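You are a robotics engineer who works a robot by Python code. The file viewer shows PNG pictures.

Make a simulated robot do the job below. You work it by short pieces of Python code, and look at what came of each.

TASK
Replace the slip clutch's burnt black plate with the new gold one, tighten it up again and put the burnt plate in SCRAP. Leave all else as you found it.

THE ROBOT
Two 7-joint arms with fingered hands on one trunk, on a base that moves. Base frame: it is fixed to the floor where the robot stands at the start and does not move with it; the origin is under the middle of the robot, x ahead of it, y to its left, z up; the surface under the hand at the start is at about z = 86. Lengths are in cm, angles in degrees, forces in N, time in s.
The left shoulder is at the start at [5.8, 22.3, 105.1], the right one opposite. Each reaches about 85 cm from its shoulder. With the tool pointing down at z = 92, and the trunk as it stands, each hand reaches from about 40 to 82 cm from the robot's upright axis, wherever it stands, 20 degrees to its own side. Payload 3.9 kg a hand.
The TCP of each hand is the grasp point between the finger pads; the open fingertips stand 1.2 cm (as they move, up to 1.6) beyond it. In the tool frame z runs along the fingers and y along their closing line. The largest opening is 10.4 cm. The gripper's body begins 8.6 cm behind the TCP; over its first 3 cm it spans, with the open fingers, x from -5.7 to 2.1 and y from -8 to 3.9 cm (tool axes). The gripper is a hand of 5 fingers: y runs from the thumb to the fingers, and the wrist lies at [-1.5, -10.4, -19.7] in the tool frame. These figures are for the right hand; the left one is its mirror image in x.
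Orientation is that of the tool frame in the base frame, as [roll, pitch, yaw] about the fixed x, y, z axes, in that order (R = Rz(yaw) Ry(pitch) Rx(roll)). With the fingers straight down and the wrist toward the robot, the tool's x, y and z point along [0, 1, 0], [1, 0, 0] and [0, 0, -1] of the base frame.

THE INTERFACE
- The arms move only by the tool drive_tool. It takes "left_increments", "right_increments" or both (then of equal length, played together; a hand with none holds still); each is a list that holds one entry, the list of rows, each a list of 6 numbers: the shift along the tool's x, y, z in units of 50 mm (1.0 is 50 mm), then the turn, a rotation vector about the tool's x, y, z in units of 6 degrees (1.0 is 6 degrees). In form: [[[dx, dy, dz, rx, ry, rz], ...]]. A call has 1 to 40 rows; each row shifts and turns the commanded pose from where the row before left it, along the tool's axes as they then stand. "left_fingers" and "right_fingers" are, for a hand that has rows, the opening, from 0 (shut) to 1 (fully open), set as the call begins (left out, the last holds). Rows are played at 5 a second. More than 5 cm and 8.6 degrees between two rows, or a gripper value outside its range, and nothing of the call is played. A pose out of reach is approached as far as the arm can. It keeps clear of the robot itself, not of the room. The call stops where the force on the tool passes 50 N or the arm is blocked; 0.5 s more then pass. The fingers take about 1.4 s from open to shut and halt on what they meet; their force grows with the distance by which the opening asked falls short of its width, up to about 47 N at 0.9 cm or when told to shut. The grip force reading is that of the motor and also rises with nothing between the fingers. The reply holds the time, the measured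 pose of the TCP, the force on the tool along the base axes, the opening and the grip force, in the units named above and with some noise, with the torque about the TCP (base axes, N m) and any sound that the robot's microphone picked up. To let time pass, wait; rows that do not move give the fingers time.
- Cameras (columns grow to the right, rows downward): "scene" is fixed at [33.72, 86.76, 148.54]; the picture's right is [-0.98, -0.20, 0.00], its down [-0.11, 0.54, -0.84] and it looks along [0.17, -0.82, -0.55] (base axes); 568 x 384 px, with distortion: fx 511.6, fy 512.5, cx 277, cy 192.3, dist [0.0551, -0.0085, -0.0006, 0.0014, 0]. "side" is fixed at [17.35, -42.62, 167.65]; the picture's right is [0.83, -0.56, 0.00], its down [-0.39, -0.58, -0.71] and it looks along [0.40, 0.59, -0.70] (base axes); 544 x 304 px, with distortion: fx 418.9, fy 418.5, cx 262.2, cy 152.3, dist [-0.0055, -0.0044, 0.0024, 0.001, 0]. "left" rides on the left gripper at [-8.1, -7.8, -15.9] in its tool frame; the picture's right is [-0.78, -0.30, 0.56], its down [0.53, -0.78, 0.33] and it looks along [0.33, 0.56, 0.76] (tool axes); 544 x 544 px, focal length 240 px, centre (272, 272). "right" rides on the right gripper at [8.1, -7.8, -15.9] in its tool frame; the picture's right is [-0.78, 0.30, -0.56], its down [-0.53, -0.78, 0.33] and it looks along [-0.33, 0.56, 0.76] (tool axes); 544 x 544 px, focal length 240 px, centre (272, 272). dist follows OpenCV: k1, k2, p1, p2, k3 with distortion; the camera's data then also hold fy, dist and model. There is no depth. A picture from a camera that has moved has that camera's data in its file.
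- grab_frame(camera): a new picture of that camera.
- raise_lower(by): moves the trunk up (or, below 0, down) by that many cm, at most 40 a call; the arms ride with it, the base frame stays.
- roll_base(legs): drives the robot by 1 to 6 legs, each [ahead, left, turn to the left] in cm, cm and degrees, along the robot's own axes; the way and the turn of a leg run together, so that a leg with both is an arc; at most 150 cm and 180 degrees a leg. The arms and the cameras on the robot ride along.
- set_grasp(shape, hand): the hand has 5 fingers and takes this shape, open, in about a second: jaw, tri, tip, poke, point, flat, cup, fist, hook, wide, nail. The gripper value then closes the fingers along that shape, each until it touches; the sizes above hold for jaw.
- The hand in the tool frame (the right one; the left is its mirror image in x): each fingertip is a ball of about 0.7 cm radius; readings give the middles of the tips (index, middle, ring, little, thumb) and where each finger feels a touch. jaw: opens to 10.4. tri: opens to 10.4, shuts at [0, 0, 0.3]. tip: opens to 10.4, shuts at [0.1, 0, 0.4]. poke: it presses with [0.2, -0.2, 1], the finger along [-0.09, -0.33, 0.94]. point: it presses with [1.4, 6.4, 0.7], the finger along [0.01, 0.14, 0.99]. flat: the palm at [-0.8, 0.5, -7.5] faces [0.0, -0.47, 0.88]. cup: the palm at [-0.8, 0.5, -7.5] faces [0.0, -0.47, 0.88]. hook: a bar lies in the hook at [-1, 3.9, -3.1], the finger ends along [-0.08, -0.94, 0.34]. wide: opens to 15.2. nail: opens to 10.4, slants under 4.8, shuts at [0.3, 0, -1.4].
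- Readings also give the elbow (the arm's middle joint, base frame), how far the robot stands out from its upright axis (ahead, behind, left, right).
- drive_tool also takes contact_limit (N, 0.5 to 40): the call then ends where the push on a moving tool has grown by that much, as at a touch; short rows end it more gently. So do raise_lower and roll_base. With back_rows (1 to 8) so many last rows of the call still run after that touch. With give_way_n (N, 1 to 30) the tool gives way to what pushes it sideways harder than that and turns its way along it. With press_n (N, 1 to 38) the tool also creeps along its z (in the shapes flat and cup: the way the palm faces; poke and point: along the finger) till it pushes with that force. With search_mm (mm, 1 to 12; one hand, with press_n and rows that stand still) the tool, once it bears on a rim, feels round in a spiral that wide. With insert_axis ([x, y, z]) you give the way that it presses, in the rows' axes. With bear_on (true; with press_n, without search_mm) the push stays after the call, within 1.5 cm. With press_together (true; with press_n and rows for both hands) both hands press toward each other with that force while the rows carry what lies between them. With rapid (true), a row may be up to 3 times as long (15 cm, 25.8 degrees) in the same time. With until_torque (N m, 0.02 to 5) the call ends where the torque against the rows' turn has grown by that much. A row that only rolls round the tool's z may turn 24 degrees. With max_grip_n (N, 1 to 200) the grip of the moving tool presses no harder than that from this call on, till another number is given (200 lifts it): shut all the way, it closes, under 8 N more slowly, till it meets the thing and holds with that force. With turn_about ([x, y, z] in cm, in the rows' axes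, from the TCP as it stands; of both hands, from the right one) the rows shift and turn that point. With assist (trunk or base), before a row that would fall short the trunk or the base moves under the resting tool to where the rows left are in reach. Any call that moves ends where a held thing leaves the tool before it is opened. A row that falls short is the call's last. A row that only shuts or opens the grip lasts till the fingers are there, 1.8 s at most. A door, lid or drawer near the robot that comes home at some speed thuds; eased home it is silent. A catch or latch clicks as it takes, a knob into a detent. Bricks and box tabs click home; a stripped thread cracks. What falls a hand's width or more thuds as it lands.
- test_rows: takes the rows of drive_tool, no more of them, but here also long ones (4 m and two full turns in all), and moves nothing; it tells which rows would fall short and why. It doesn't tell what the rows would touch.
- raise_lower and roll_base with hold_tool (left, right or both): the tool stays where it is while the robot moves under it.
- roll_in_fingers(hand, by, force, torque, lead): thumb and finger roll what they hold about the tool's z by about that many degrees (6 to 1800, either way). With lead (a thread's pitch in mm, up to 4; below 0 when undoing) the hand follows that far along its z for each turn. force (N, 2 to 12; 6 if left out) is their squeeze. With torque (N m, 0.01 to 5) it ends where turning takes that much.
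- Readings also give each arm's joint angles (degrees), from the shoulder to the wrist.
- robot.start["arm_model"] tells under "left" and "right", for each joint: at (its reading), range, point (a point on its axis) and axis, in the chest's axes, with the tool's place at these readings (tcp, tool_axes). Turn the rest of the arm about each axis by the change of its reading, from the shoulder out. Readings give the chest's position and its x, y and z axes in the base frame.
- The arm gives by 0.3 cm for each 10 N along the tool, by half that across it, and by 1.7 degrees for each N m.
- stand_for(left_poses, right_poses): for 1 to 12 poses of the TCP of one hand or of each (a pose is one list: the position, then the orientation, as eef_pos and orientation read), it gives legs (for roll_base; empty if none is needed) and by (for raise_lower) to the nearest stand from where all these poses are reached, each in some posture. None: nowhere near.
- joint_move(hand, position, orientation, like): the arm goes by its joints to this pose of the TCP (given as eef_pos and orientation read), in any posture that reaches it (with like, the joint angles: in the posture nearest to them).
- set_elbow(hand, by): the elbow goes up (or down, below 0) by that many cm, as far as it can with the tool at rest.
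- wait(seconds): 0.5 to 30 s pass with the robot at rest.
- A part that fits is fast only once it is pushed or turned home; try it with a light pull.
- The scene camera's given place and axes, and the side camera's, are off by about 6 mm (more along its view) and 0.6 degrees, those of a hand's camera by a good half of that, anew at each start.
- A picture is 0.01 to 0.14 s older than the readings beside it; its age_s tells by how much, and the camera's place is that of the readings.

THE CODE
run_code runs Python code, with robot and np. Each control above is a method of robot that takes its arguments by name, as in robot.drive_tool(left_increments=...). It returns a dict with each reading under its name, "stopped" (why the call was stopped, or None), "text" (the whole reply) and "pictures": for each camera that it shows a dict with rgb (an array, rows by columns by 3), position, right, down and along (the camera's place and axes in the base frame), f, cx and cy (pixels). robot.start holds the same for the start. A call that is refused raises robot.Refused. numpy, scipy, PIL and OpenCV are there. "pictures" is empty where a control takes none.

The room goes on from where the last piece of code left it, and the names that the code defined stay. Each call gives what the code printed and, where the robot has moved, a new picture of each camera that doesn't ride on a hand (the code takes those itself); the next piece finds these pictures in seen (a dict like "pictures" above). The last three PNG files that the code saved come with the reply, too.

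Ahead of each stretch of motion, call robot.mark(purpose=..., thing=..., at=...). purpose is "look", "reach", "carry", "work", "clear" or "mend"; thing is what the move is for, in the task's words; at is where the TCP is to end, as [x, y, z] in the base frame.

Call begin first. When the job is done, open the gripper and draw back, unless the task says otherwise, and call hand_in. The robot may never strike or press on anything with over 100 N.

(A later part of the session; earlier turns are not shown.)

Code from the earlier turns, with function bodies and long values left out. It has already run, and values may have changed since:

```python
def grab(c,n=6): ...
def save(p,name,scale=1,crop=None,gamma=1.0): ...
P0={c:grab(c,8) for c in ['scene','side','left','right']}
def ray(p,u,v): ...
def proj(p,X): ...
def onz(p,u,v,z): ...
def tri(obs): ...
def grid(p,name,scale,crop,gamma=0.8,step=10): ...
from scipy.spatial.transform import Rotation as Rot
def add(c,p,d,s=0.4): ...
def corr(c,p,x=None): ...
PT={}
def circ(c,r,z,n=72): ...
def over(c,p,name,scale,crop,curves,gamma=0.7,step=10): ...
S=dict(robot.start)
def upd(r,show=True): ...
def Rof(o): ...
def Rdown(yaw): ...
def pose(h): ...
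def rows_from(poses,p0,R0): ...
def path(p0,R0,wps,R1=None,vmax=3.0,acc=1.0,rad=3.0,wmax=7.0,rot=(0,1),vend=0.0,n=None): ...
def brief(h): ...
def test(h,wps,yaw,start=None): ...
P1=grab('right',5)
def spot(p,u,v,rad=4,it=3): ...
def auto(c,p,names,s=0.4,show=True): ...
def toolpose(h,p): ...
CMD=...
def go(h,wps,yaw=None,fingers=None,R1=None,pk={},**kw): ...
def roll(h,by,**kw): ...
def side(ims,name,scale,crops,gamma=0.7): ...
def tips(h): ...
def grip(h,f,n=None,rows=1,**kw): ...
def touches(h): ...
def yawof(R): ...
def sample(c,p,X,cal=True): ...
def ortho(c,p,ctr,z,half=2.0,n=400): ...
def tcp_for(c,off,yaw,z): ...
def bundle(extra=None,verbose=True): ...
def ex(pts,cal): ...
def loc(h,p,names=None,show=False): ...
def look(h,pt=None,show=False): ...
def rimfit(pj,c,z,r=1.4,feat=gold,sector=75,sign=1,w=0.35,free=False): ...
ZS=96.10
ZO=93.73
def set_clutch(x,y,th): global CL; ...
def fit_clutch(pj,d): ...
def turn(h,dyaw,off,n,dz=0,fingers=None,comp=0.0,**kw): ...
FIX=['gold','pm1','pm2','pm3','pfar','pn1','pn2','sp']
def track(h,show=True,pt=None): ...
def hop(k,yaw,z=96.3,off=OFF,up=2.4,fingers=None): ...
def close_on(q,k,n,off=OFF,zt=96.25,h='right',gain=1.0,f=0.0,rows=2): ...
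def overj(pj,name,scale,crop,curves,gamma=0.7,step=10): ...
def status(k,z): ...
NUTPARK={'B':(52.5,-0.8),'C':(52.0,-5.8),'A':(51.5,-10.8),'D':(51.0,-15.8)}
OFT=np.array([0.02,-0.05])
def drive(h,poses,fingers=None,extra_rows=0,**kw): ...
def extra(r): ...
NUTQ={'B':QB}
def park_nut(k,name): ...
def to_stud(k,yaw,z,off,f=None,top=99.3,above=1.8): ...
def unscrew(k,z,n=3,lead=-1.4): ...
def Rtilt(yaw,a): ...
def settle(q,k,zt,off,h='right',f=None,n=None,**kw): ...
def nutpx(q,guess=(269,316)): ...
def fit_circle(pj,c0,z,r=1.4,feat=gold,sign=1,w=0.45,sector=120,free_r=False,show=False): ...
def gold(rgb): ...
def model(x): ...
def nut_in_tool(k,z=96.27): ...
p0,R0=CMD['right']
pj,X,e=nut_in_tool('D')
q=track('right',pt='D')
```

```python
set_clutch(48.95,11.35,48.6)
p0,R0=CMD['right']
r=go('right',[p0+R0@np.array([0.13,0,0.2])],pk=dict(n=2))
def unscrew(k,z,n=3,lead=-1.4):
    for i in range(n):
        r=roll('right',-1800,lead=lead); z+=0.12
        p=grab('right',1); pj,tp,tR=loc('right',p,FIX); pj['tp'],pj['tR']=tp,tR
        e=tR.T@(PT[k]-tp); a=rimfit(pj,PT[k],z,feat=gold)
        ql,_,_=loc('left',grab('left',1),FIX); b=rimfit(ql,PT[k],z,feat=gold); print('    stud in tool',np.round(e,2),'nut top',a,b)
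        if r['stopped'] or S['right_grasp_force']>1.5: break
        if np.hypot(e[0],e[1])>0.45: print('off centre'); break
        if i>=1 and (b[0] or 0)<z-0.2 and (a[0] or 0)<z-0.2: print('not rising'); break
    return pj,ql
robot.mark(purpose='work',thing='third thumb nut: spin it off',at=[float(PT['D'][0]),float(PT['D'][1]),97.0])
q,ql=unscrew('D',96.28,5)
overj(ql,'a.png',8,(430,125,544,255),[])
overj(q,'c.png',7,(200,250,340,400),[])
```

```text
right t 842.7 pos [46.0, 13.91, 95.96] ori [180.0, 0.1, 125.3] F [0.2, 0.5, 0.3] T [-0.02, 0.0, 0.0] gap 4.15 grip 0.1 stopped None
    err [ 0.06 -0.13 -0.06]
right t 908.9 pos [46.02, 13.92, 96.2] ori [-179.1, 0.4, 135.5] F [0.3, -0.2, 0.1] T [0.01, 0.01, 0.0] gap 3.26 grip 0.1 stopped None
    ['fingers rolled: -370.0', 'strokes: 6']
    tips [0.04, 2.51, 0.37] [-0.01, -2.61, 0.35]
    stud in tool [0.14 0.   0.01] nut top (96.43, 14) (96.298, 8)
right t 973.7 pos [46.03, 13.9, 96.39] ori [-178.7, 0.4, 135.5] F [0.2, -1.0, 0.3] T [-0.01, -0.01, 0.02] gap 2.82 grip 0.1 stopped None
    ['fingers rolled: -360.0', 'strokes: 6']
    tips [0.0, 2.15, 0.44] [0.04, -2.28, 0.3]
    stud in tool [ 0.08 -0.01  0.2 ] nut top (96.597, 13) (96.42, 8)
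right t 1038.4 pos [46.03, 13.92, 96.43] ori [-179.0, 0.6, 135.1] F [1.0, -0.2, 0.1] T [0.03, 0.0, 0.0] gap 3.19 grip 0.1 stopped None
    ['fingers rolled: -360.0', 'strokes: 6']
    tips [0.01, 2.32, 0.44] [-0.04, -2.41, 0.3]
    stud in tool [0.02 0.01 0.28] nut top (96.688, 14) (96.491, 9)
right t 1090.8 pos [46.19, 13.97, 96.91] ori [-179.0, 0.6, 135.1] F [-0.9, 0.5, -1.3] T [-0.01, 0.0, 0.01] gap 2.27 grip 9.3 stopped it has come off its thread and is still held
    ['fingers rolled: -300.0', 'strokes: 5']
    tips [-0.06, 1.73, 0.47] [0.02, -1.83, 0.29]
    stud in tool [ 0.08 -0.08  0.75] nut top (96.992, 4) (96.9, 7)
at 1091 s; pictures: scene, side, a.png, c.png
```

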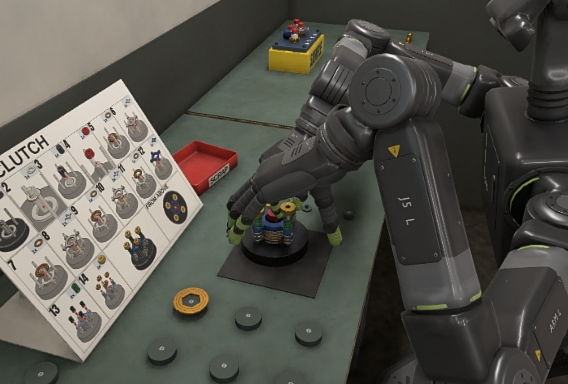

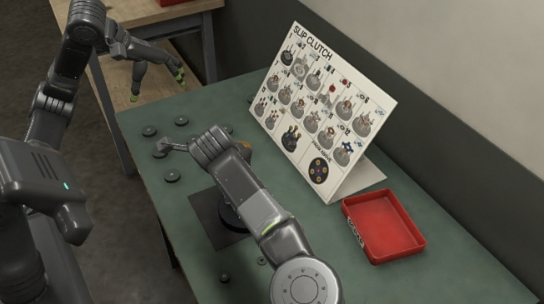

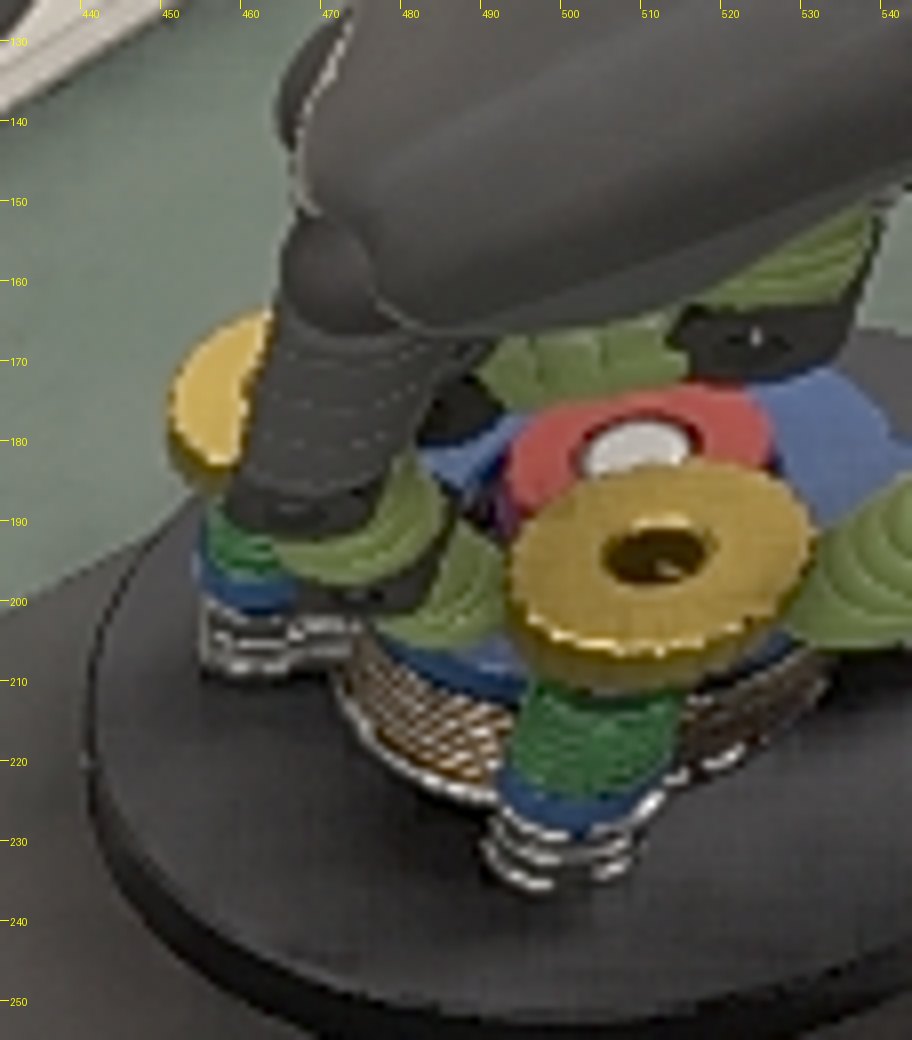

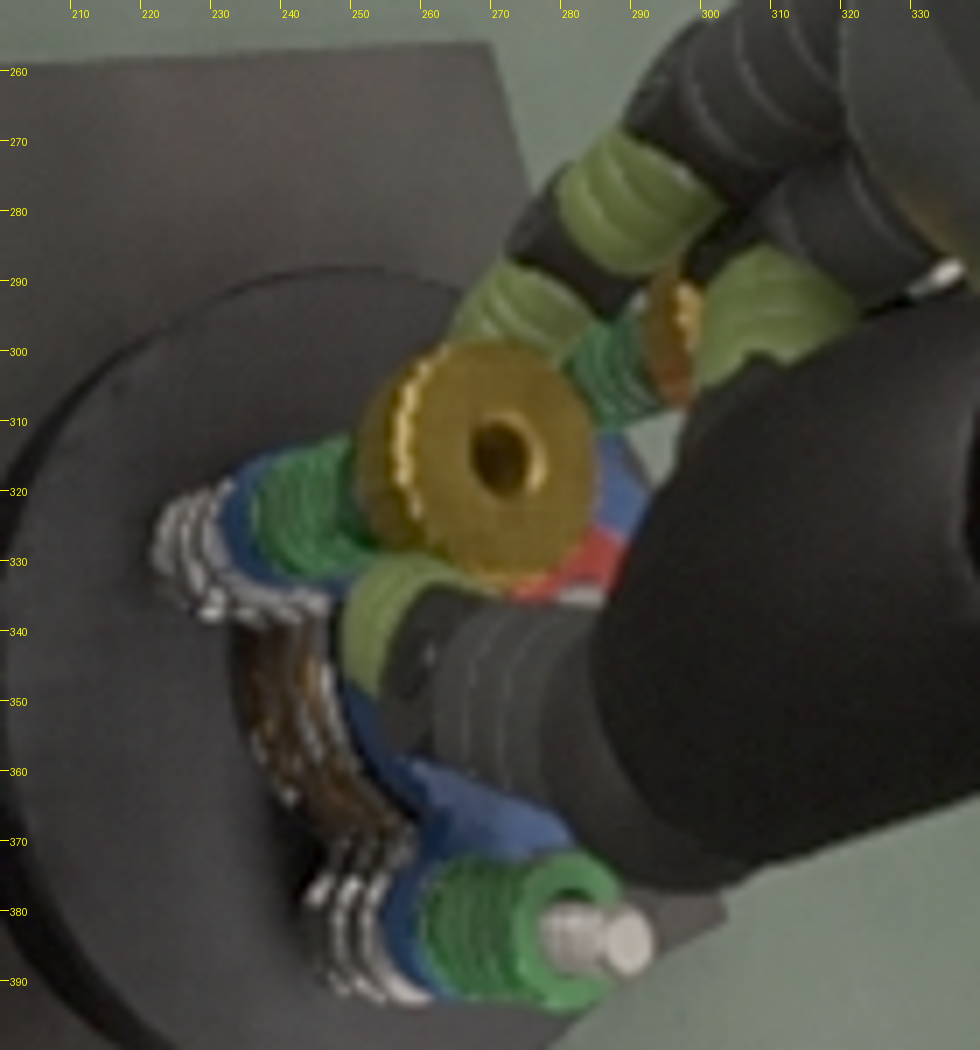

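```python
NUTPARK['D'],NUTPARK['A']=(51.5,-10.8),(51.0,-15.8)
cl=CL.copy()
if park_nut('D','third thumb nut'):
    set_clutch(*cl)
    robot.mark(purpose='reach',thing='second thumb nut',at=[float(PT['A'][0]),float(PT['A'][1]),96.1])
    p0=CMD['right'][0]; t=tcp_for(PT['A'],OFT,112,98.2)
    r=go('right',[[p0[0],p0[1],98.8],[t[0],t[1],100.3],t],112,pk=dict(vmax=3,acc=0.7,rad=3.5,rot=(0.1,0.8)),extra_rows=1)
    p=grab('right',1); q,tp,tR=loc('right',p,FIX,True); q['tp'],q['tR']=tp,tR
    X=fit_circle(q,PT['A'],96.3,feat=gold,sector=85,show=True); print(PT['A'])
    overj(q,'c.png',5,(170,260,370,460),[(circ(PT['A'],1.4,96.3),'red')]+[(circ(PT[k],0.3,96.1),'cyan') for k in 'BCD']+[(circ(PT['O'],0.5,ZO),'cyan')])
overj(NUTQ['D'],'a.png',5,(150,200,330,380),[])
```

```text
right t 1094.6 pos [51.44, -10.89, 88.08] ori [-179.8, 0.1, 105.3] F [-0.2, 0.8, -0.1] T [-0.01, -0.01, 0.0] gap 2.29 grip 8.4 stopped None
    err [-0.06 -0.09  0.08]
right t 1096.4 pos [51.68, -10.85, 87.25] ori [-179.9, 0.1, 105.3] F [0.2, 0.8, 0.5] T [0.0, -0.04, -0.02] gap 2.32 grip 7.3 stopped stopped in row 6 (right hand): the force on the tool changed by as much as was asked; the commanded pose now lies on the row's line, as far along as the tool got
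    tips [-0.06, 1.73, 0.47] [-0.03, -2.01, 0.28] touch ['right_touch: [[0.06, 1.45, 0.5], -, -, -, [-0.04, -1.44, 0.28]]'] []
right t 1097.9 pos [51.69, -10.86, 87.25] ori [-179.8, 0.1, 105.3] F [0.1, 0.4, 0.3] T [-0.01, -0.03, 0.02] gap 4.32 grip 0.0 stopped None
    err [ 0.19 -0.06  0.  ]
    tips [0.02, 2.88, 0.4] [0.03, -2.86, 0.23] touch [] ['right_mean force: [-0.06, 0.08, 0.67]']
right t 1101.7 pos [51.69, 14.45, 98.32] ori [-180.0, -0.1, 112.4] F [-0.1, 0.0, -0.2] T [0.01, 0.0, 0.0] gap 4.29 grip 0.0 stopped None
    err [0.04 0.1  0.12]
   loc [ 0.07  0.02 -0.    0.01  0.02  0.  ] {'gold': [0.1, -0.1], 'pm1': [-0.0, 0.2], 'pfar': [0.0, -0.1]}
   circle [51.57 14.43] n 41 rms 0.008 dr 0.0
[51.59524746 14.35044428 96.1       ]
at 1102 s; pictures: scene, side, c.png, a.png
```

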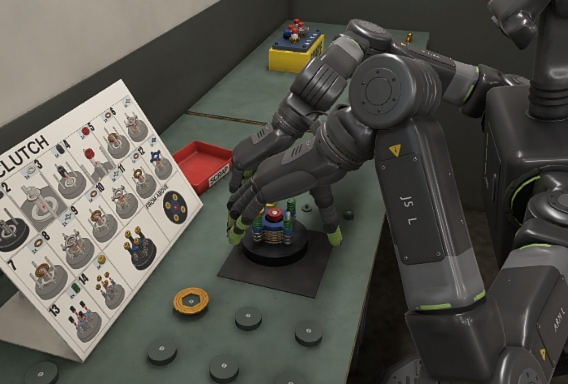

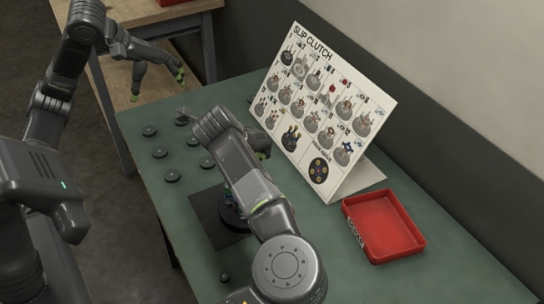

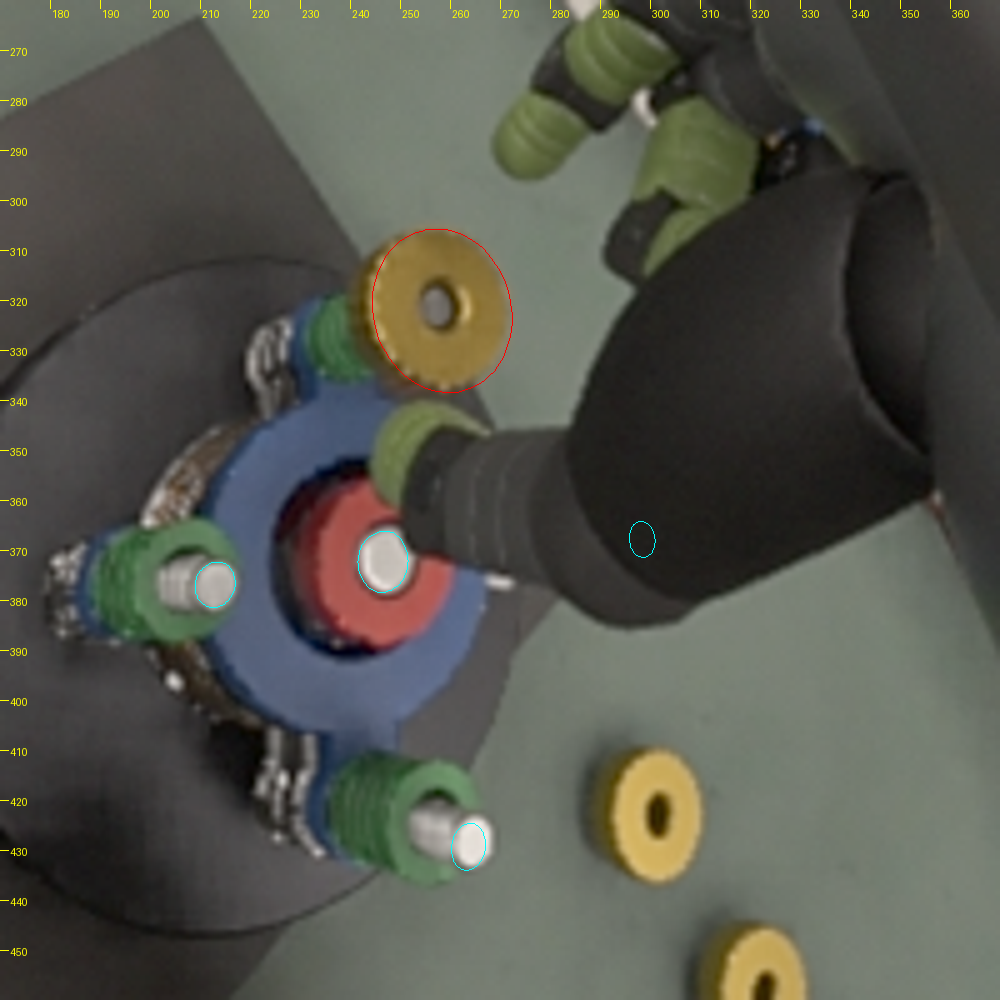

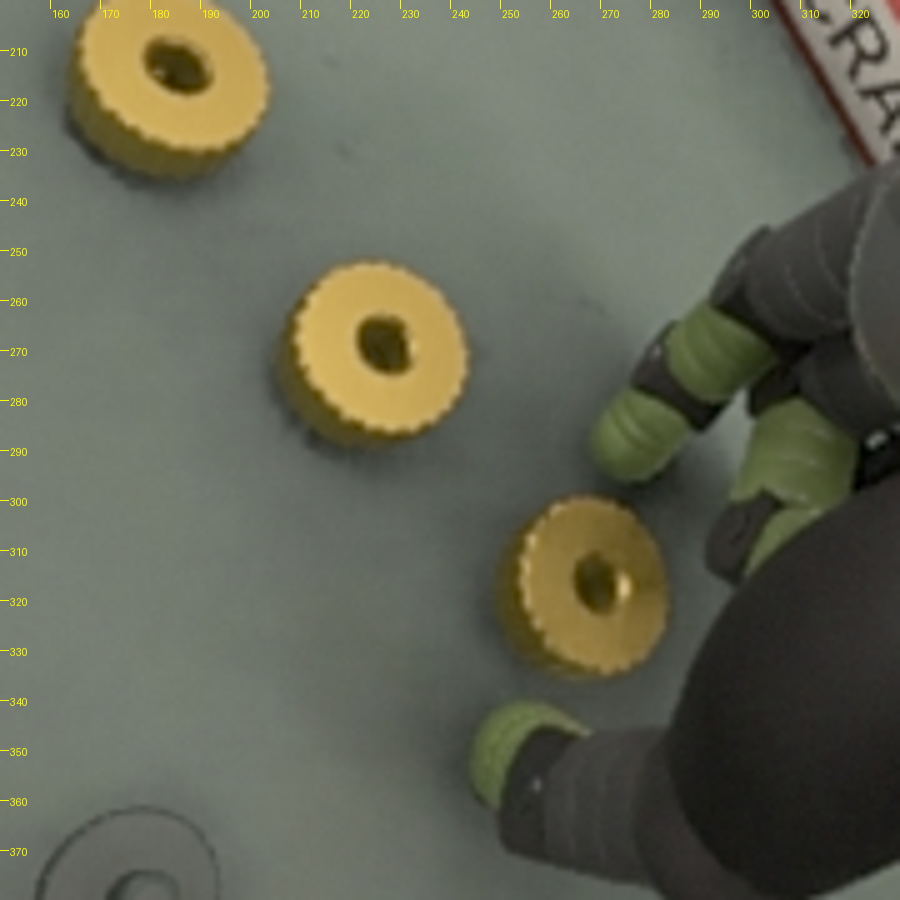

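```python
fit_clutch(q,dict(A=(257.6,321.1),D=(213.1,376.9),C=(264.3,428.2),O=(246.8,371.8)))
r=settle(q,'A',96.05,OFT)
pj,X,e=nut_in_tool('A',96.3)
robot.mark(purpose='work',thing='second thumb nut: spin it off',at=[float(PT['A'][0]),float(PT['A'][1]),97.0])
if np.hypot(e[0],e[1])<0.25 and 0.0<e[2]<0.42:
    q,ql=unscrew('A',96.28,5)
    overj(ql,'a.png',8,(430,125,544,255),[])
    overj(q,'c.png',7,(200,250,340,400),[])
```

```text
clutch [49.   11.39 49.28] res [-0.2  0.4  0.1 -0.2  0.   0.1 -0.1 -0.2]
right t 1102.9 pos [51.57, 14.2, 96.12] ori [-180.0, -0.1, 112.4] F [0.5, -0.3, -0.5] T [0.0, 0.0, 0.0] gap 4.29 grip 0.1 stopped None
    err [-0.23 -0.02  0.06]
    nut at [51.53 14.39] in tool [0.15 0.06 0.24] middle tip [-0.93, -0.44, -4.66]
right t 1168.3 pos [51.72, 14.21, 96.35] ori [-179.6, 0.1, 132.7] F [-0.4, 1.3, -0.8] T [-0.02, -0.01, 0.01] gap 3.43 grip 0.0 stopped None
    ['fingers rolled: -360.0', 'strokes: 6']
    tips [0.02, 2.48, 0.44] [0.13, -2.43, 0.29]
    stud in tool [ 0.1  -0.02  0.11] nut top (96.327, 19) (96.526, 14)
right t 1233.7 pos [51.79, 14.39, 96.64] ori [179.8, 0.4, 132.6] F [-1.5, 0.2, 0.5] T [0.01, -0.02, 0.02] gap 3.55 grip 0.1 stopped None
    ['fingers rolled: -360.0', 'strokes: 6']
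    tips [0.02, 2.48, 0.44] [0.02, -2.63, 0.31]
    stud in tool [ 0.11 -0.    0.41] nut top (96.417, 19) (96.628, 13)
right t 1298.7 pos [51.63, 14.49, 96.73] ori [179.2, 0.4, 132.5] F [-0.4, 0.3, 0.4] T [0.02, -0.02, -0.01] gap 2.8 grip 0.1 stopped None
    ['fingers rolled: -360.0', 'strokes: 6']
    tips [0.01, 2.32, 0.39] [0.02, -2.34, 0.4]
    stud in tool [-0.1  -0.19  0.34] nut top (96.581, 19) (96.745, 13)
right t 1368.6 pos [51.79, 14.35, 96.82] ori [179.9, 1.0, 132.2] F [0.1, 0.2, 0.4] T [-0.02, 0.01, 0.01] gap 3.03 grip 0.1 stopped None
    ['fingers rolled: -420.0', 'strokes: 7']
    tips [0.07, 2.25, 0.4] [-0.03, -2.2, 0.31]
    stud in tool [0.1  0.08 0.73] nut top (96.758, 19) (96.898, 13)
right t 1389.9 pos [51.72, 14.31, 97.62] ori [180.0, 1.1, 132.1] F [-0.6, -0.4, -0.3] T [-0.01, -0.01, 0.02] gap 2.01 grip 8.8 stopped it has come off its thread and is still held
    ['fingers rolled: -120.0', 'strokes: 2']
    tips [0.06, 1.76, 0.38] [0.05, -2.03, 0.31]
    stud in tool [ 0.1  -0.06  1.28] nut top (97.156, 10) (97.081, 6)
at 1390 s; pictures: scene, side, a.png, c.png
```

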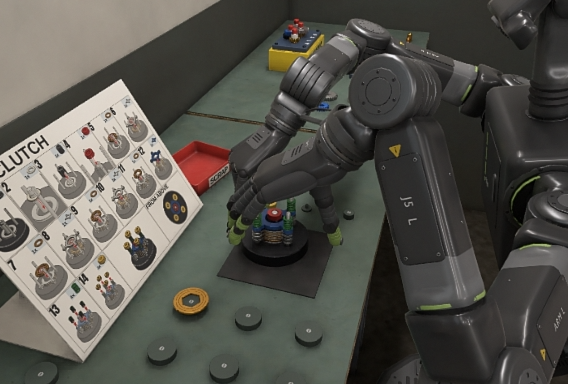

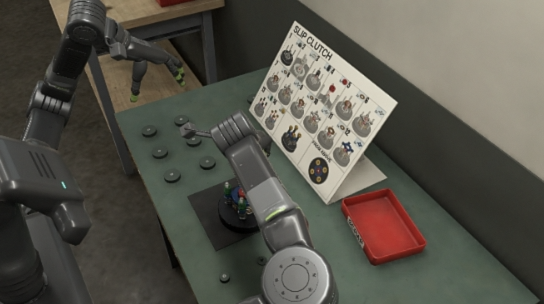

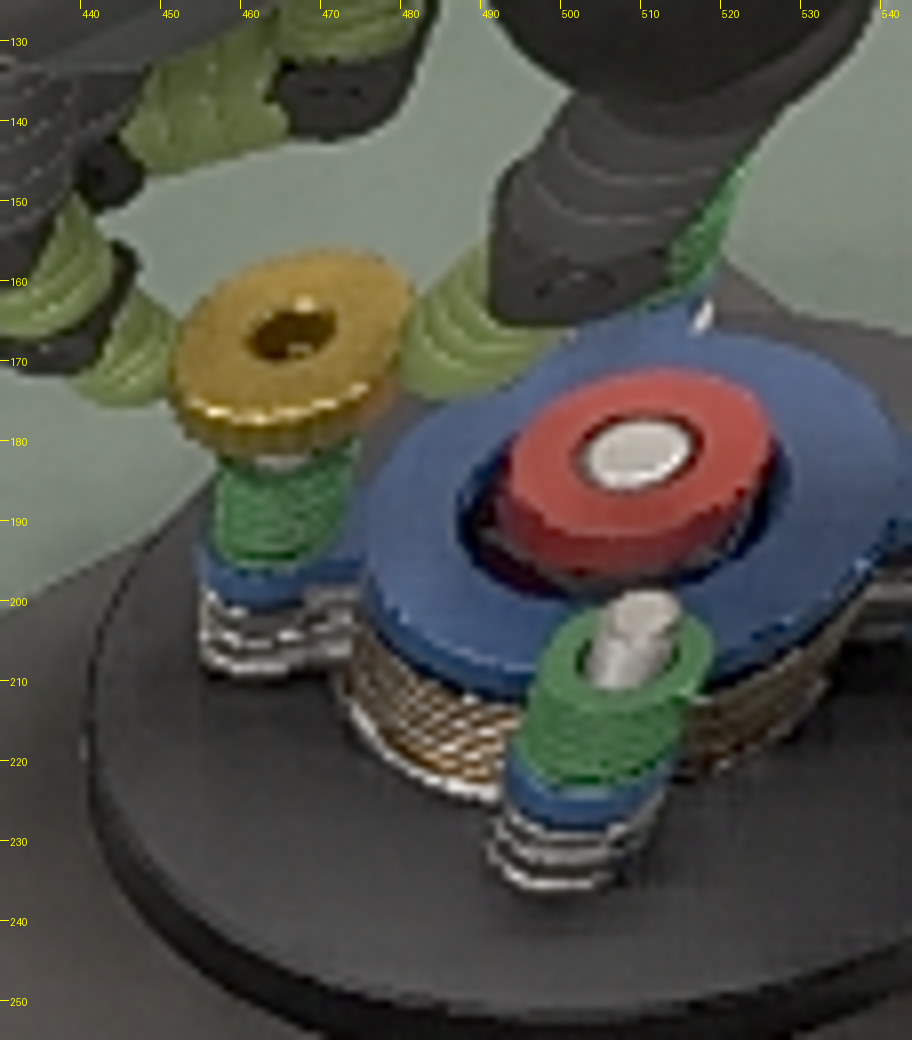

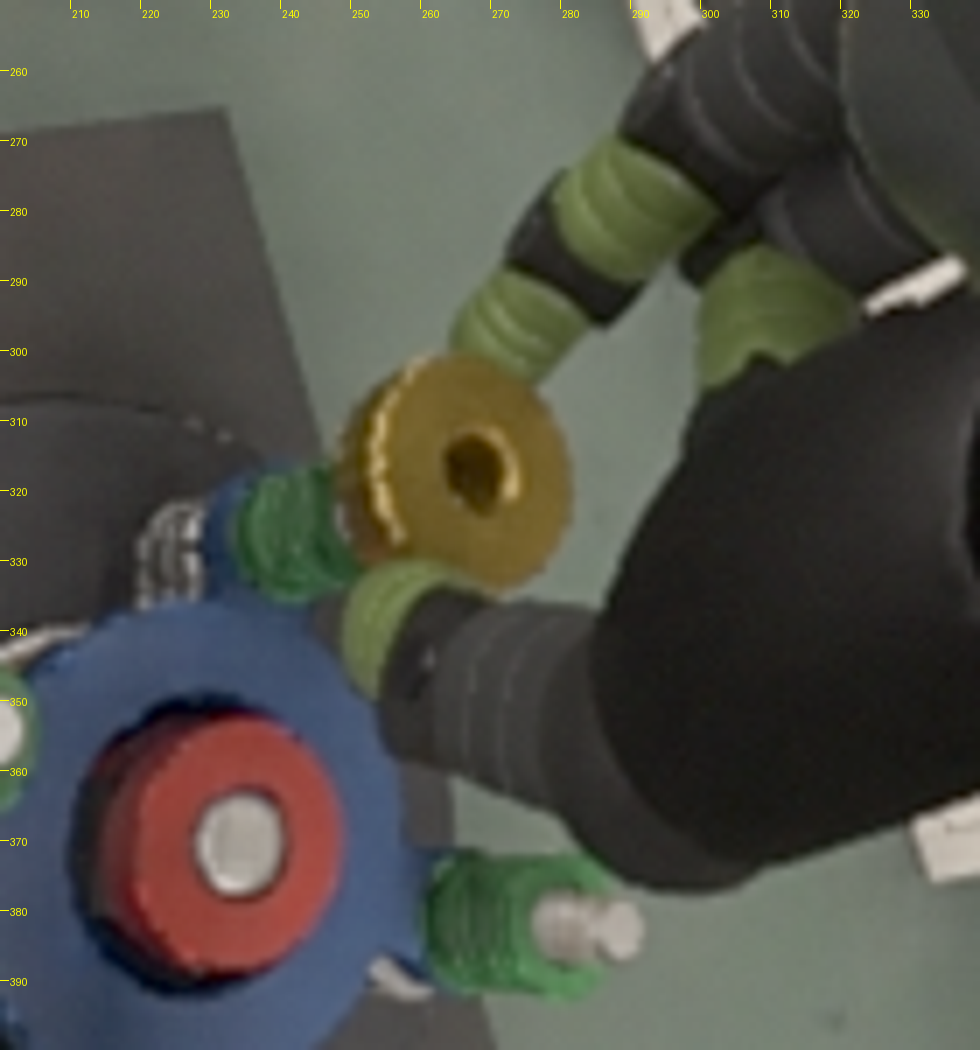

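```python
cl=CL.copy()
ok=park_nut('A','second thumb nut'); set_clutch(*cl)
q=NUTQ['A']; overj(q,'a.png',2,(0,0,544,544),[],step=50)
pj=loc('right',P1,FIX)[0]; QP1=pj
overj(pj,'b.png',9,(260,385,380,515),[],gamma=0.6)
```

```text
right t 1394.0 pos [51.02, -15.8, 87.94] ori [-179.7, 0.0, 105.4] F [0.4, -0.3, -0.3] T [0.02, 0.0, 0.01] gap 2.35 grip 8.3 stopped None
    err [ 0.02  0.   -0.06]
right t 1395.5 pos [51.12, -15.8, 87.37] ori [-179.7, 0.0, 105.4] F [0.3, -0.9, 1.0] T [0.02, -0.03, 0.0] gap 2.35 grip 8.0 stopped stopped in row 5 (right hand): the force on the tool changed by as much as was asked; the commanded pose now lies on the row's line, as far along as the tool got
    tips [0.02, 1.8, 0.35] [0.05, -2.03, 0.31] touch ['right_touch: [[-0.04, 1.32, 0.38], -, -, -, [-0.03, -1.47, 0.3]]'] []
right t 1397.2 pos [51.11, -15.77, 87.34] ori [-179.7, 0.0, 105.4] F [0.5, -0.4, -0.5] T [0.0, 0.02, 0.02] gap 4.23 grip 0.2 stopped None
    err [ 0.11  0.03 -0.03]
    tips [0.01, 2.82, 0.35] [-0.13, -3.01, 0.34] touch [] ['right_mean force: [0.04, -0.08, 0.31]']
at 1397 s; pictures: scene, side, a.png, b.png
```

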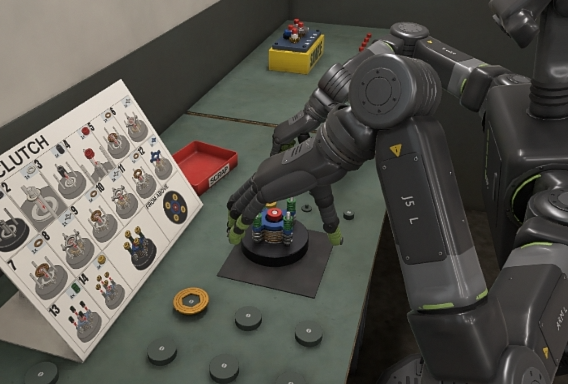

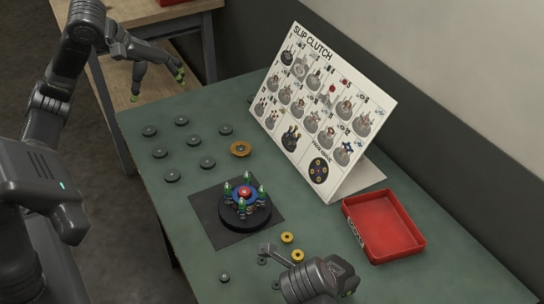

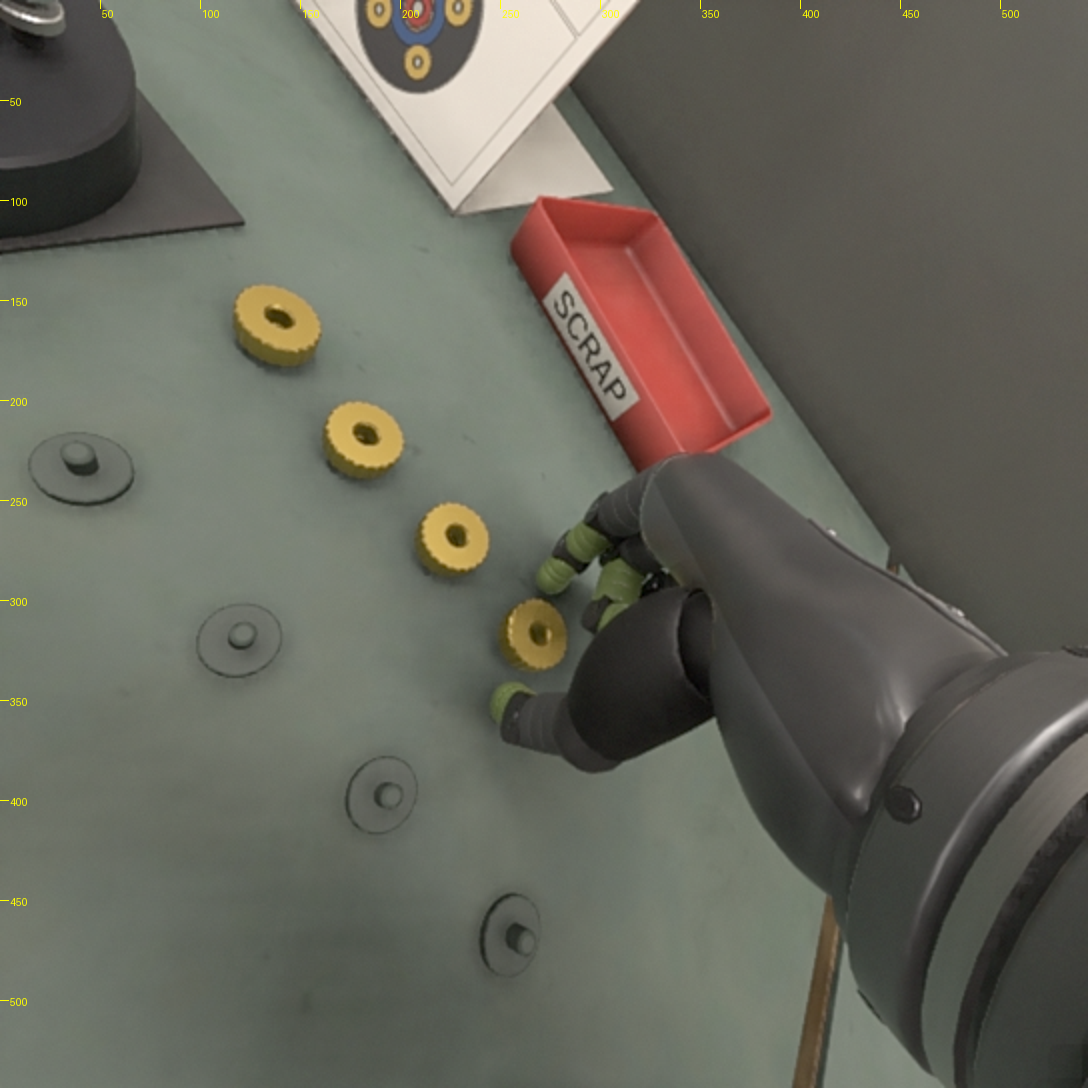

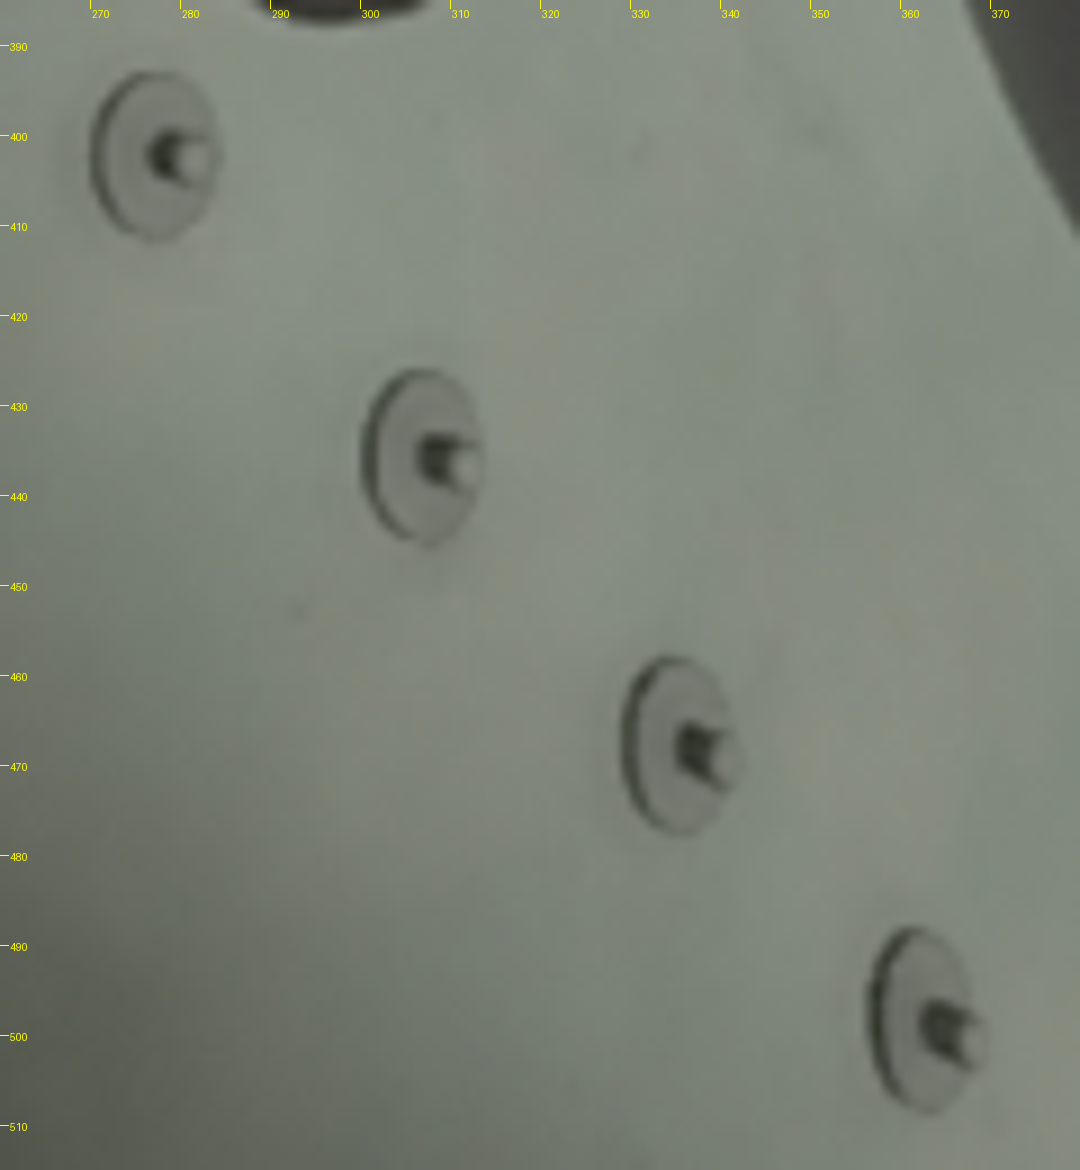

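```python
PEG=[]
for a,b in zip([(39.2,226.5),(121.3,317),(195.5,398),(261.5,471.3)],[(281.5,402.5),(311.5,436.8),(340.5,469.5),(367.7,500.8)]):
    X,e=tri([(q,*a),(QP1,*b)]); print(np.round(X,2),e); PEG.append(X)
cv=[]
for X in PEG: cv+=[(circ(X,0.33,X[2]),'red'),(circ(X,1.2,86.2),'cyan'),(circ(X,0.36,86.2),'yellow')]
overj(q,'a.png',4.5,(0,200,290,500),cv,gamma=0.6,step=20)
ql,tp,tR=loc('left',grab('left',1),FIX)
cv=[]
for k in 'ABCD': cv+=[(circ(PT[k],0.3,96.1),'red'),(circ(PT[k],0.8,94.9),'yellow'),(circ(PT[k],0.8,92.5),'yellow'),(circ(PT[k],0.47,94.9),'cyan')]
cv+=[(circ(PT['O'],2.9,92.5),'white'),(circ(PT['O'],1.7,92.5),'white')]
overj(ql,'b.png',10,(440,125,544,245),cv)
ps=grab('side',1)
over('side',ps,'c.png',16,(212,162,277,232),cv)
```

```text
[44.91 -2.02 87.04] [array([ 0.9, -0.7]), array([-0.2,  0.4])]
[44.24 -8.45 87.11] [array([ 1. , -1.1]), array([-0.2,  0.6])]
[ 43.57 -14.76  87.33] [array([ 0.7, -1.4]), array([-0.1,  0.7])]
[ 42.85 -20.71  87.68] [array([ 0.3, -1.4]), array([0. , 0.7])]
at 1397 s; pictures: a.png, b.png, c.png
```

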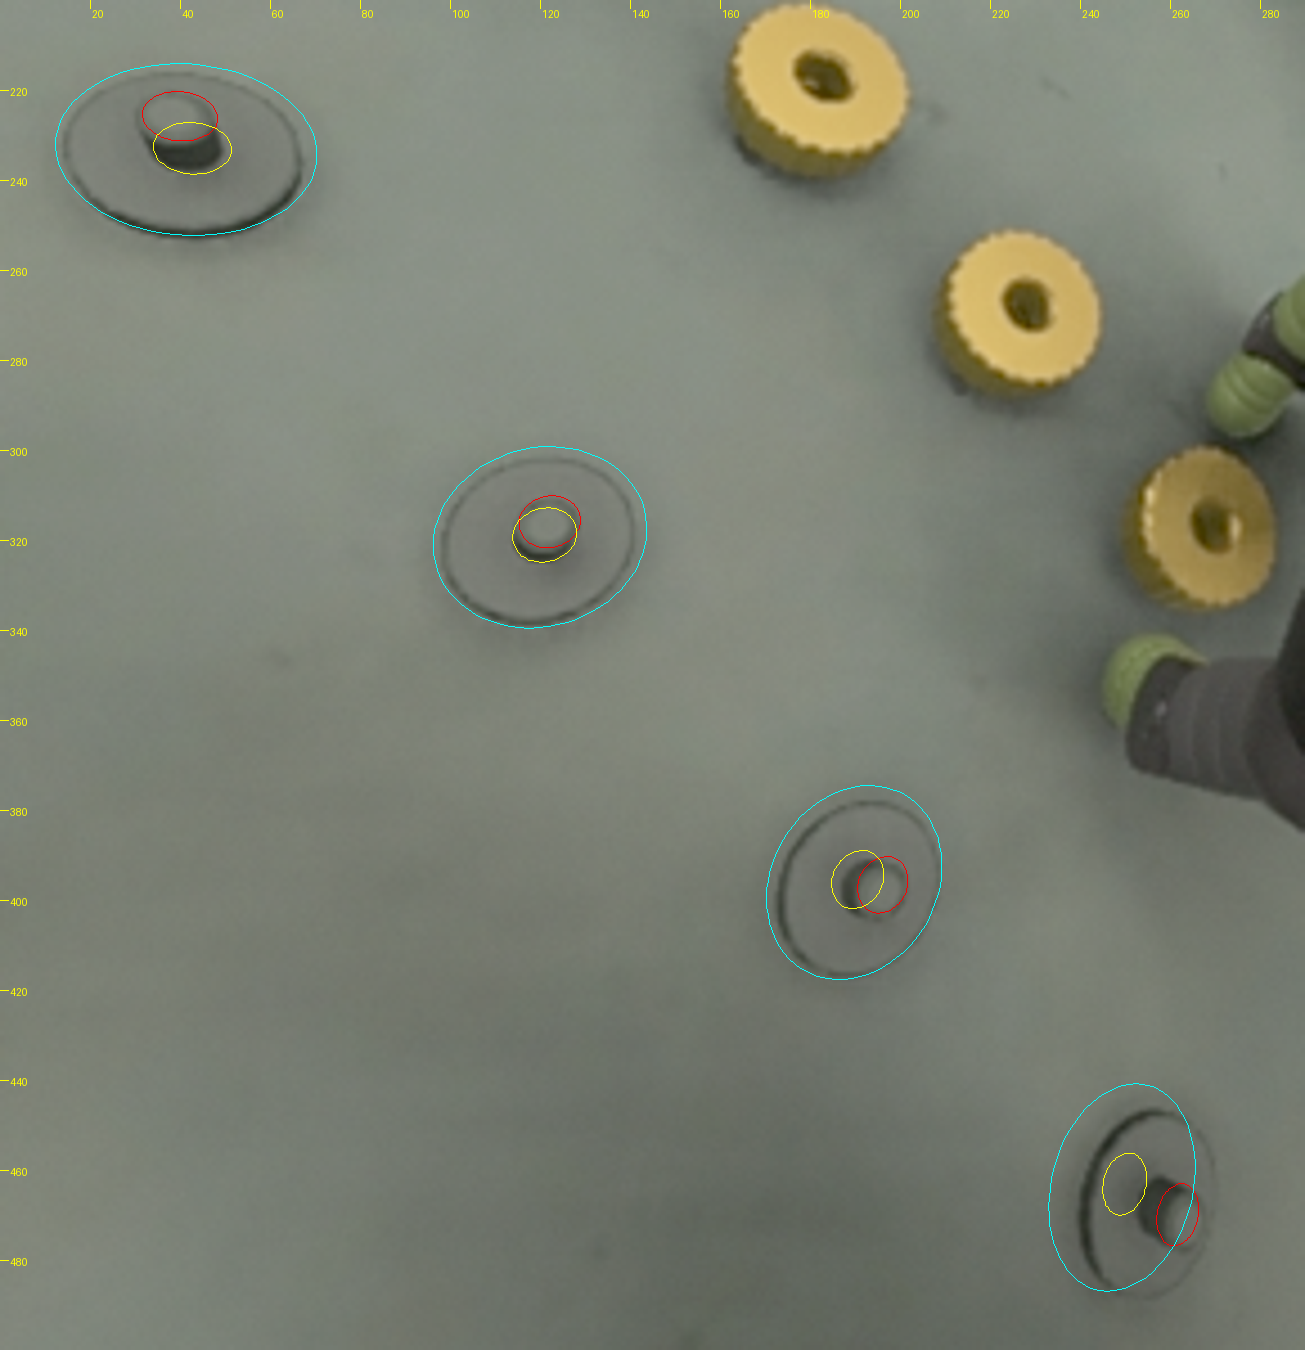

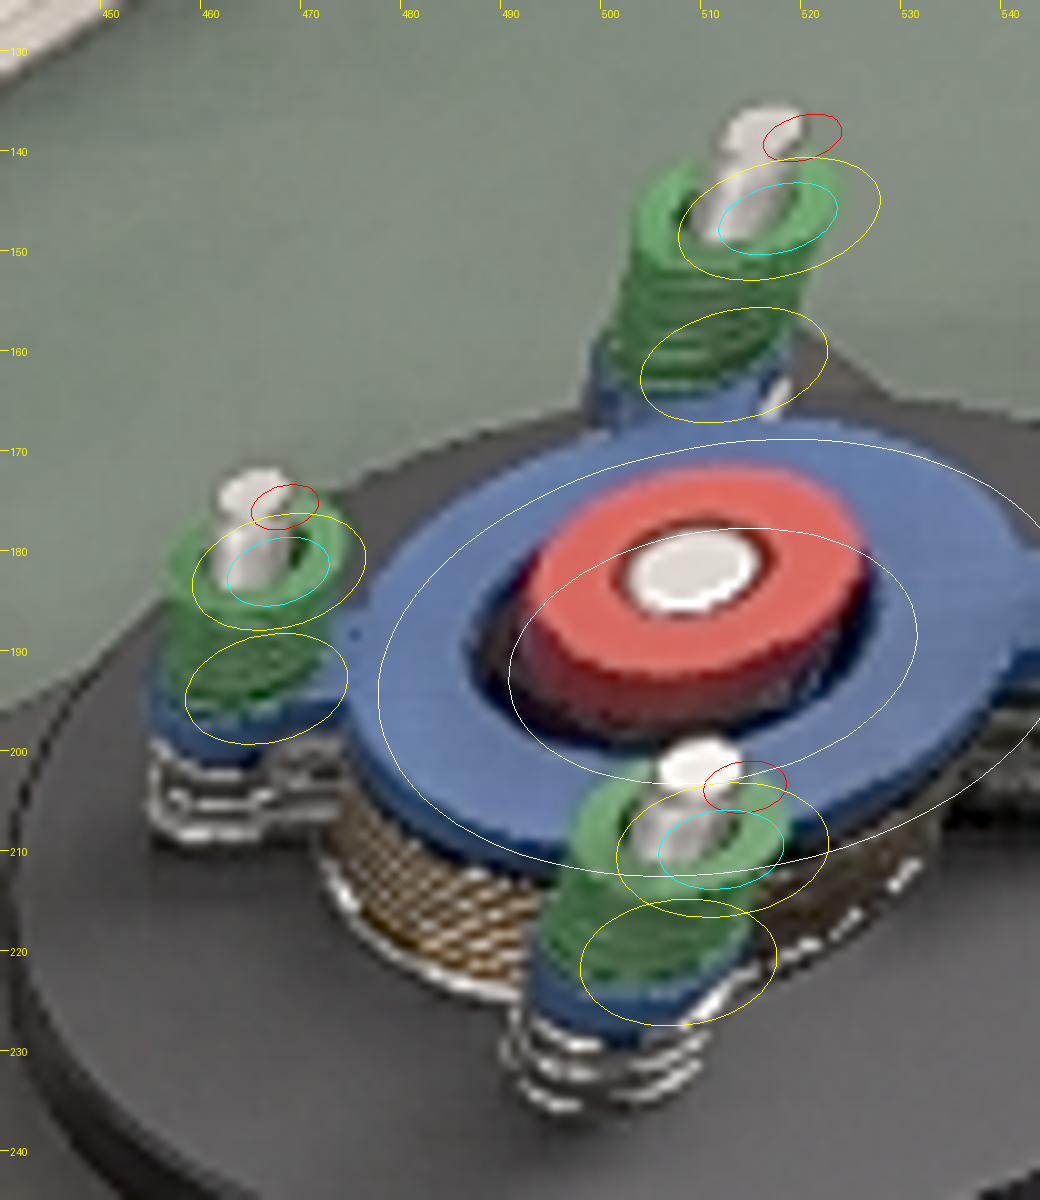

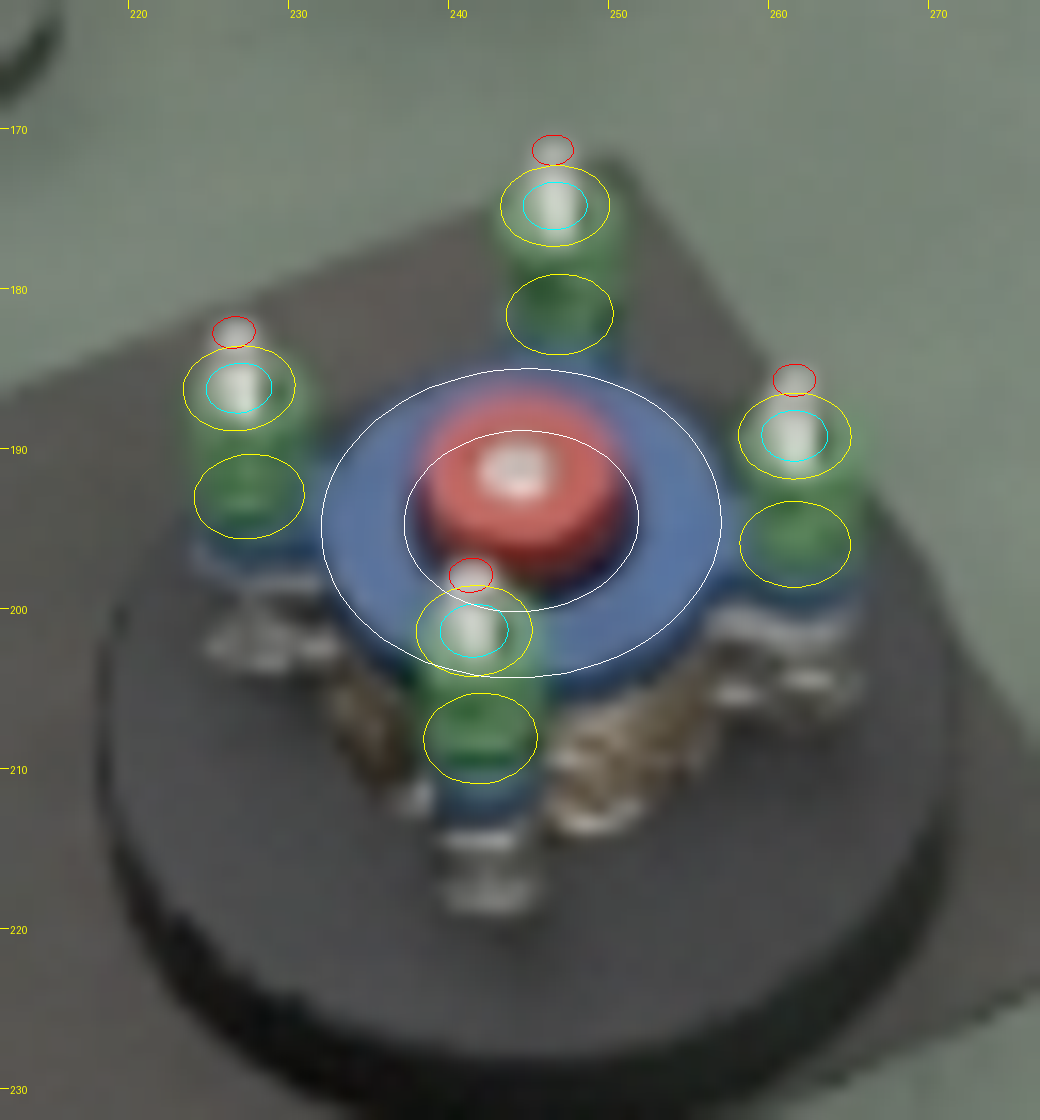

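```python
_loc=loc
def loc(h,p,names=None,show=False):
    pj,tp,tR=_loc(h,p,names or FIX,show)
    q=corr(h,pj); q['tp'],q['tR'],q['raw']=tp,tR,p
    return q,tp,tR
def look(h,pt=None,show=False):
    q,tp,tR=loc(h,grab(h,1),FIX,show)
    print('    seen tool',np.round(tp,2),np.round(Rot.from_matrix(tR).as_euler('xyz',degrees=True),1),'marks',list(q['marks']),'' if pt is None else ('target in tool',np.round(tR.T@(np.array(pt)-tp),2).tolist()))
    return q
QP1=loc('right',P1)[0]; QP0=loc('right',P0['right'])[0]; q=NUTQ['A']
ql=look('left')
d={'A':(440+253/10,125+493/10),'B':(440+765/10,125+128/10),'D':(440+701/10,125+766/10),'O':(440+693/10,125+571/10)}
fit_clutch(ql,d)
Z=86.85
for i,(a,b) in enumerate(zip([(39.2,226.5),(121.3,317),(195.5,398),(261.5,471.3)],[(281.5,402.5),(311.5,436.8),(340.5,469.5),(367.7,500.8)])):
    X,e=tri([(q,*a),(QP1,*b)]); print(np.round(X,2),np.round(onz(q,*a,Z),2),np.round(onz(QP1,*b,Z),2))
# base discs
for a,b,c in zip([(40.6,233.7),(119.6,320.0),(190.6,397.3),(255.5,467.3)],[(277.7,402.3),(307.4,435.7),(335.5,467.7),(362.6,498.3)],[(163.9,398.0),(203.0,418.8),(238.2,437.3),(270.3,454.2)]):
    print(np.round(onz(q,*a,86.15),2),np.round(onz(QP1,*b,86.15),2),np.round(onz(QP0,*c,86.15),2))
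```

```text
seen tool [ 42.1   36.82 110.14] [-1.799e+02 -1.000e-01  9.000e+01] marks ['gold', 'pm1', 'pm2', 'pm3', 'pfar', 'pn1', 'pn2'] 
clutch [48.96 11.33 49.14] res [ 0.2 -0.2 -0.  -0.2  0.1  0.1 -0.3  0.3]
[44.88 -1.98 86.95] [44.89 -1.94 86.85] [44.92 -2.05 86.85]
[44.2  -8.44 86.93] [44.21 -8.44 86.85] [44.24 -8.51 86.85]
[ 43.54 -14.87  86.99] [ 43.55 -14.92  86.85] [ 43.59 -15.03  86.85]
[ 42.83 -21.17  87.07] [ 42.85 -21.32  86.85] [ 42.89 -21.45  86.85]
[44.81 -1.98 86.15] [44.83 -1.96 86.15] [44.82 -2.12 86.15]
[44.14 -8.44 86.15] [44.19 -8.4  86.15] [44.15 -8.57 86.15]
[ 43.49 -14.84  86.15] [ 43.52 -14.81  86.15] [ 43.5  -15.    86.15]
[ 42.87 -21.26  86.15] [ 42.87 -21.24  86.15] [ 42.85 -21.47  86.15]
at 1397 s; pictures: none, as the robot has not moved
```

```python
PEG=[np.array([x,y,86.9]) for x,y in [(44.84,-1.98),(44.18,-8.43),(43.52,-14.85),(42.86,-21.27)]]
set_clutch(48.97,11.35,49.2)
def green(rgb): return (rgb[...,1]-0.5*(rgb[...,0]+rgb[...,2]))/(rgb.sum(-1)/3+15)
def studs_cv(ks='ABCD',spring=''):
    cv=[(circ(PT[k],0.3,ZS),'red') for k in ks]+[(circ(PT['O'],0.5,ZO),'red')]
    return cv+[(circ(PT[k],0.82,94.95),'yellow') for k in spring]
def over_stud(k,yaw,z,off=OFT,f=None,top=99.5,h='right'):
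    p0=CMD[h][0]; t=tcp_for(PT[k],off,yaw,z)
    r=go(h,[[p0[0],p0[1],top-0.5],[t[0],t[1],max(top,z)+1.0],t],yaw,fingers=f,pk=dict(vmax=3,acc=0.7,rad=3.5,rot=(0.1,0.8)),extra_rows=1)
    return look(h,PT[k])
robot.mark(purpose='reach',thing='first spring',at=[float(PT['B'][0]),float(PT['B'][1]),94.65])
q=over_stud('B',105,98.0,f=0.28)
overj(q,'a.png',6,(130,240,310,410),studs_cv(spring='ABCD'))
```

```text
right t 1401.0 pos [52.01, 8.73, 97.82] ori [-179.9, 0.2, 105.3] F [0.2, -0.6, -0.2] T [0.07, -0.01, -0.01] gap 2.81 grip 0.1 stopped None
    err [-0.04  0.   -0.18]
    seen tool [51.94  8.7  97.84] [180.    0.3 105.3] marks ['gold'] ('target in tool', [0.03, 0.06, 1.74])
at 1401 s; pictures: scene, side, a.png
```

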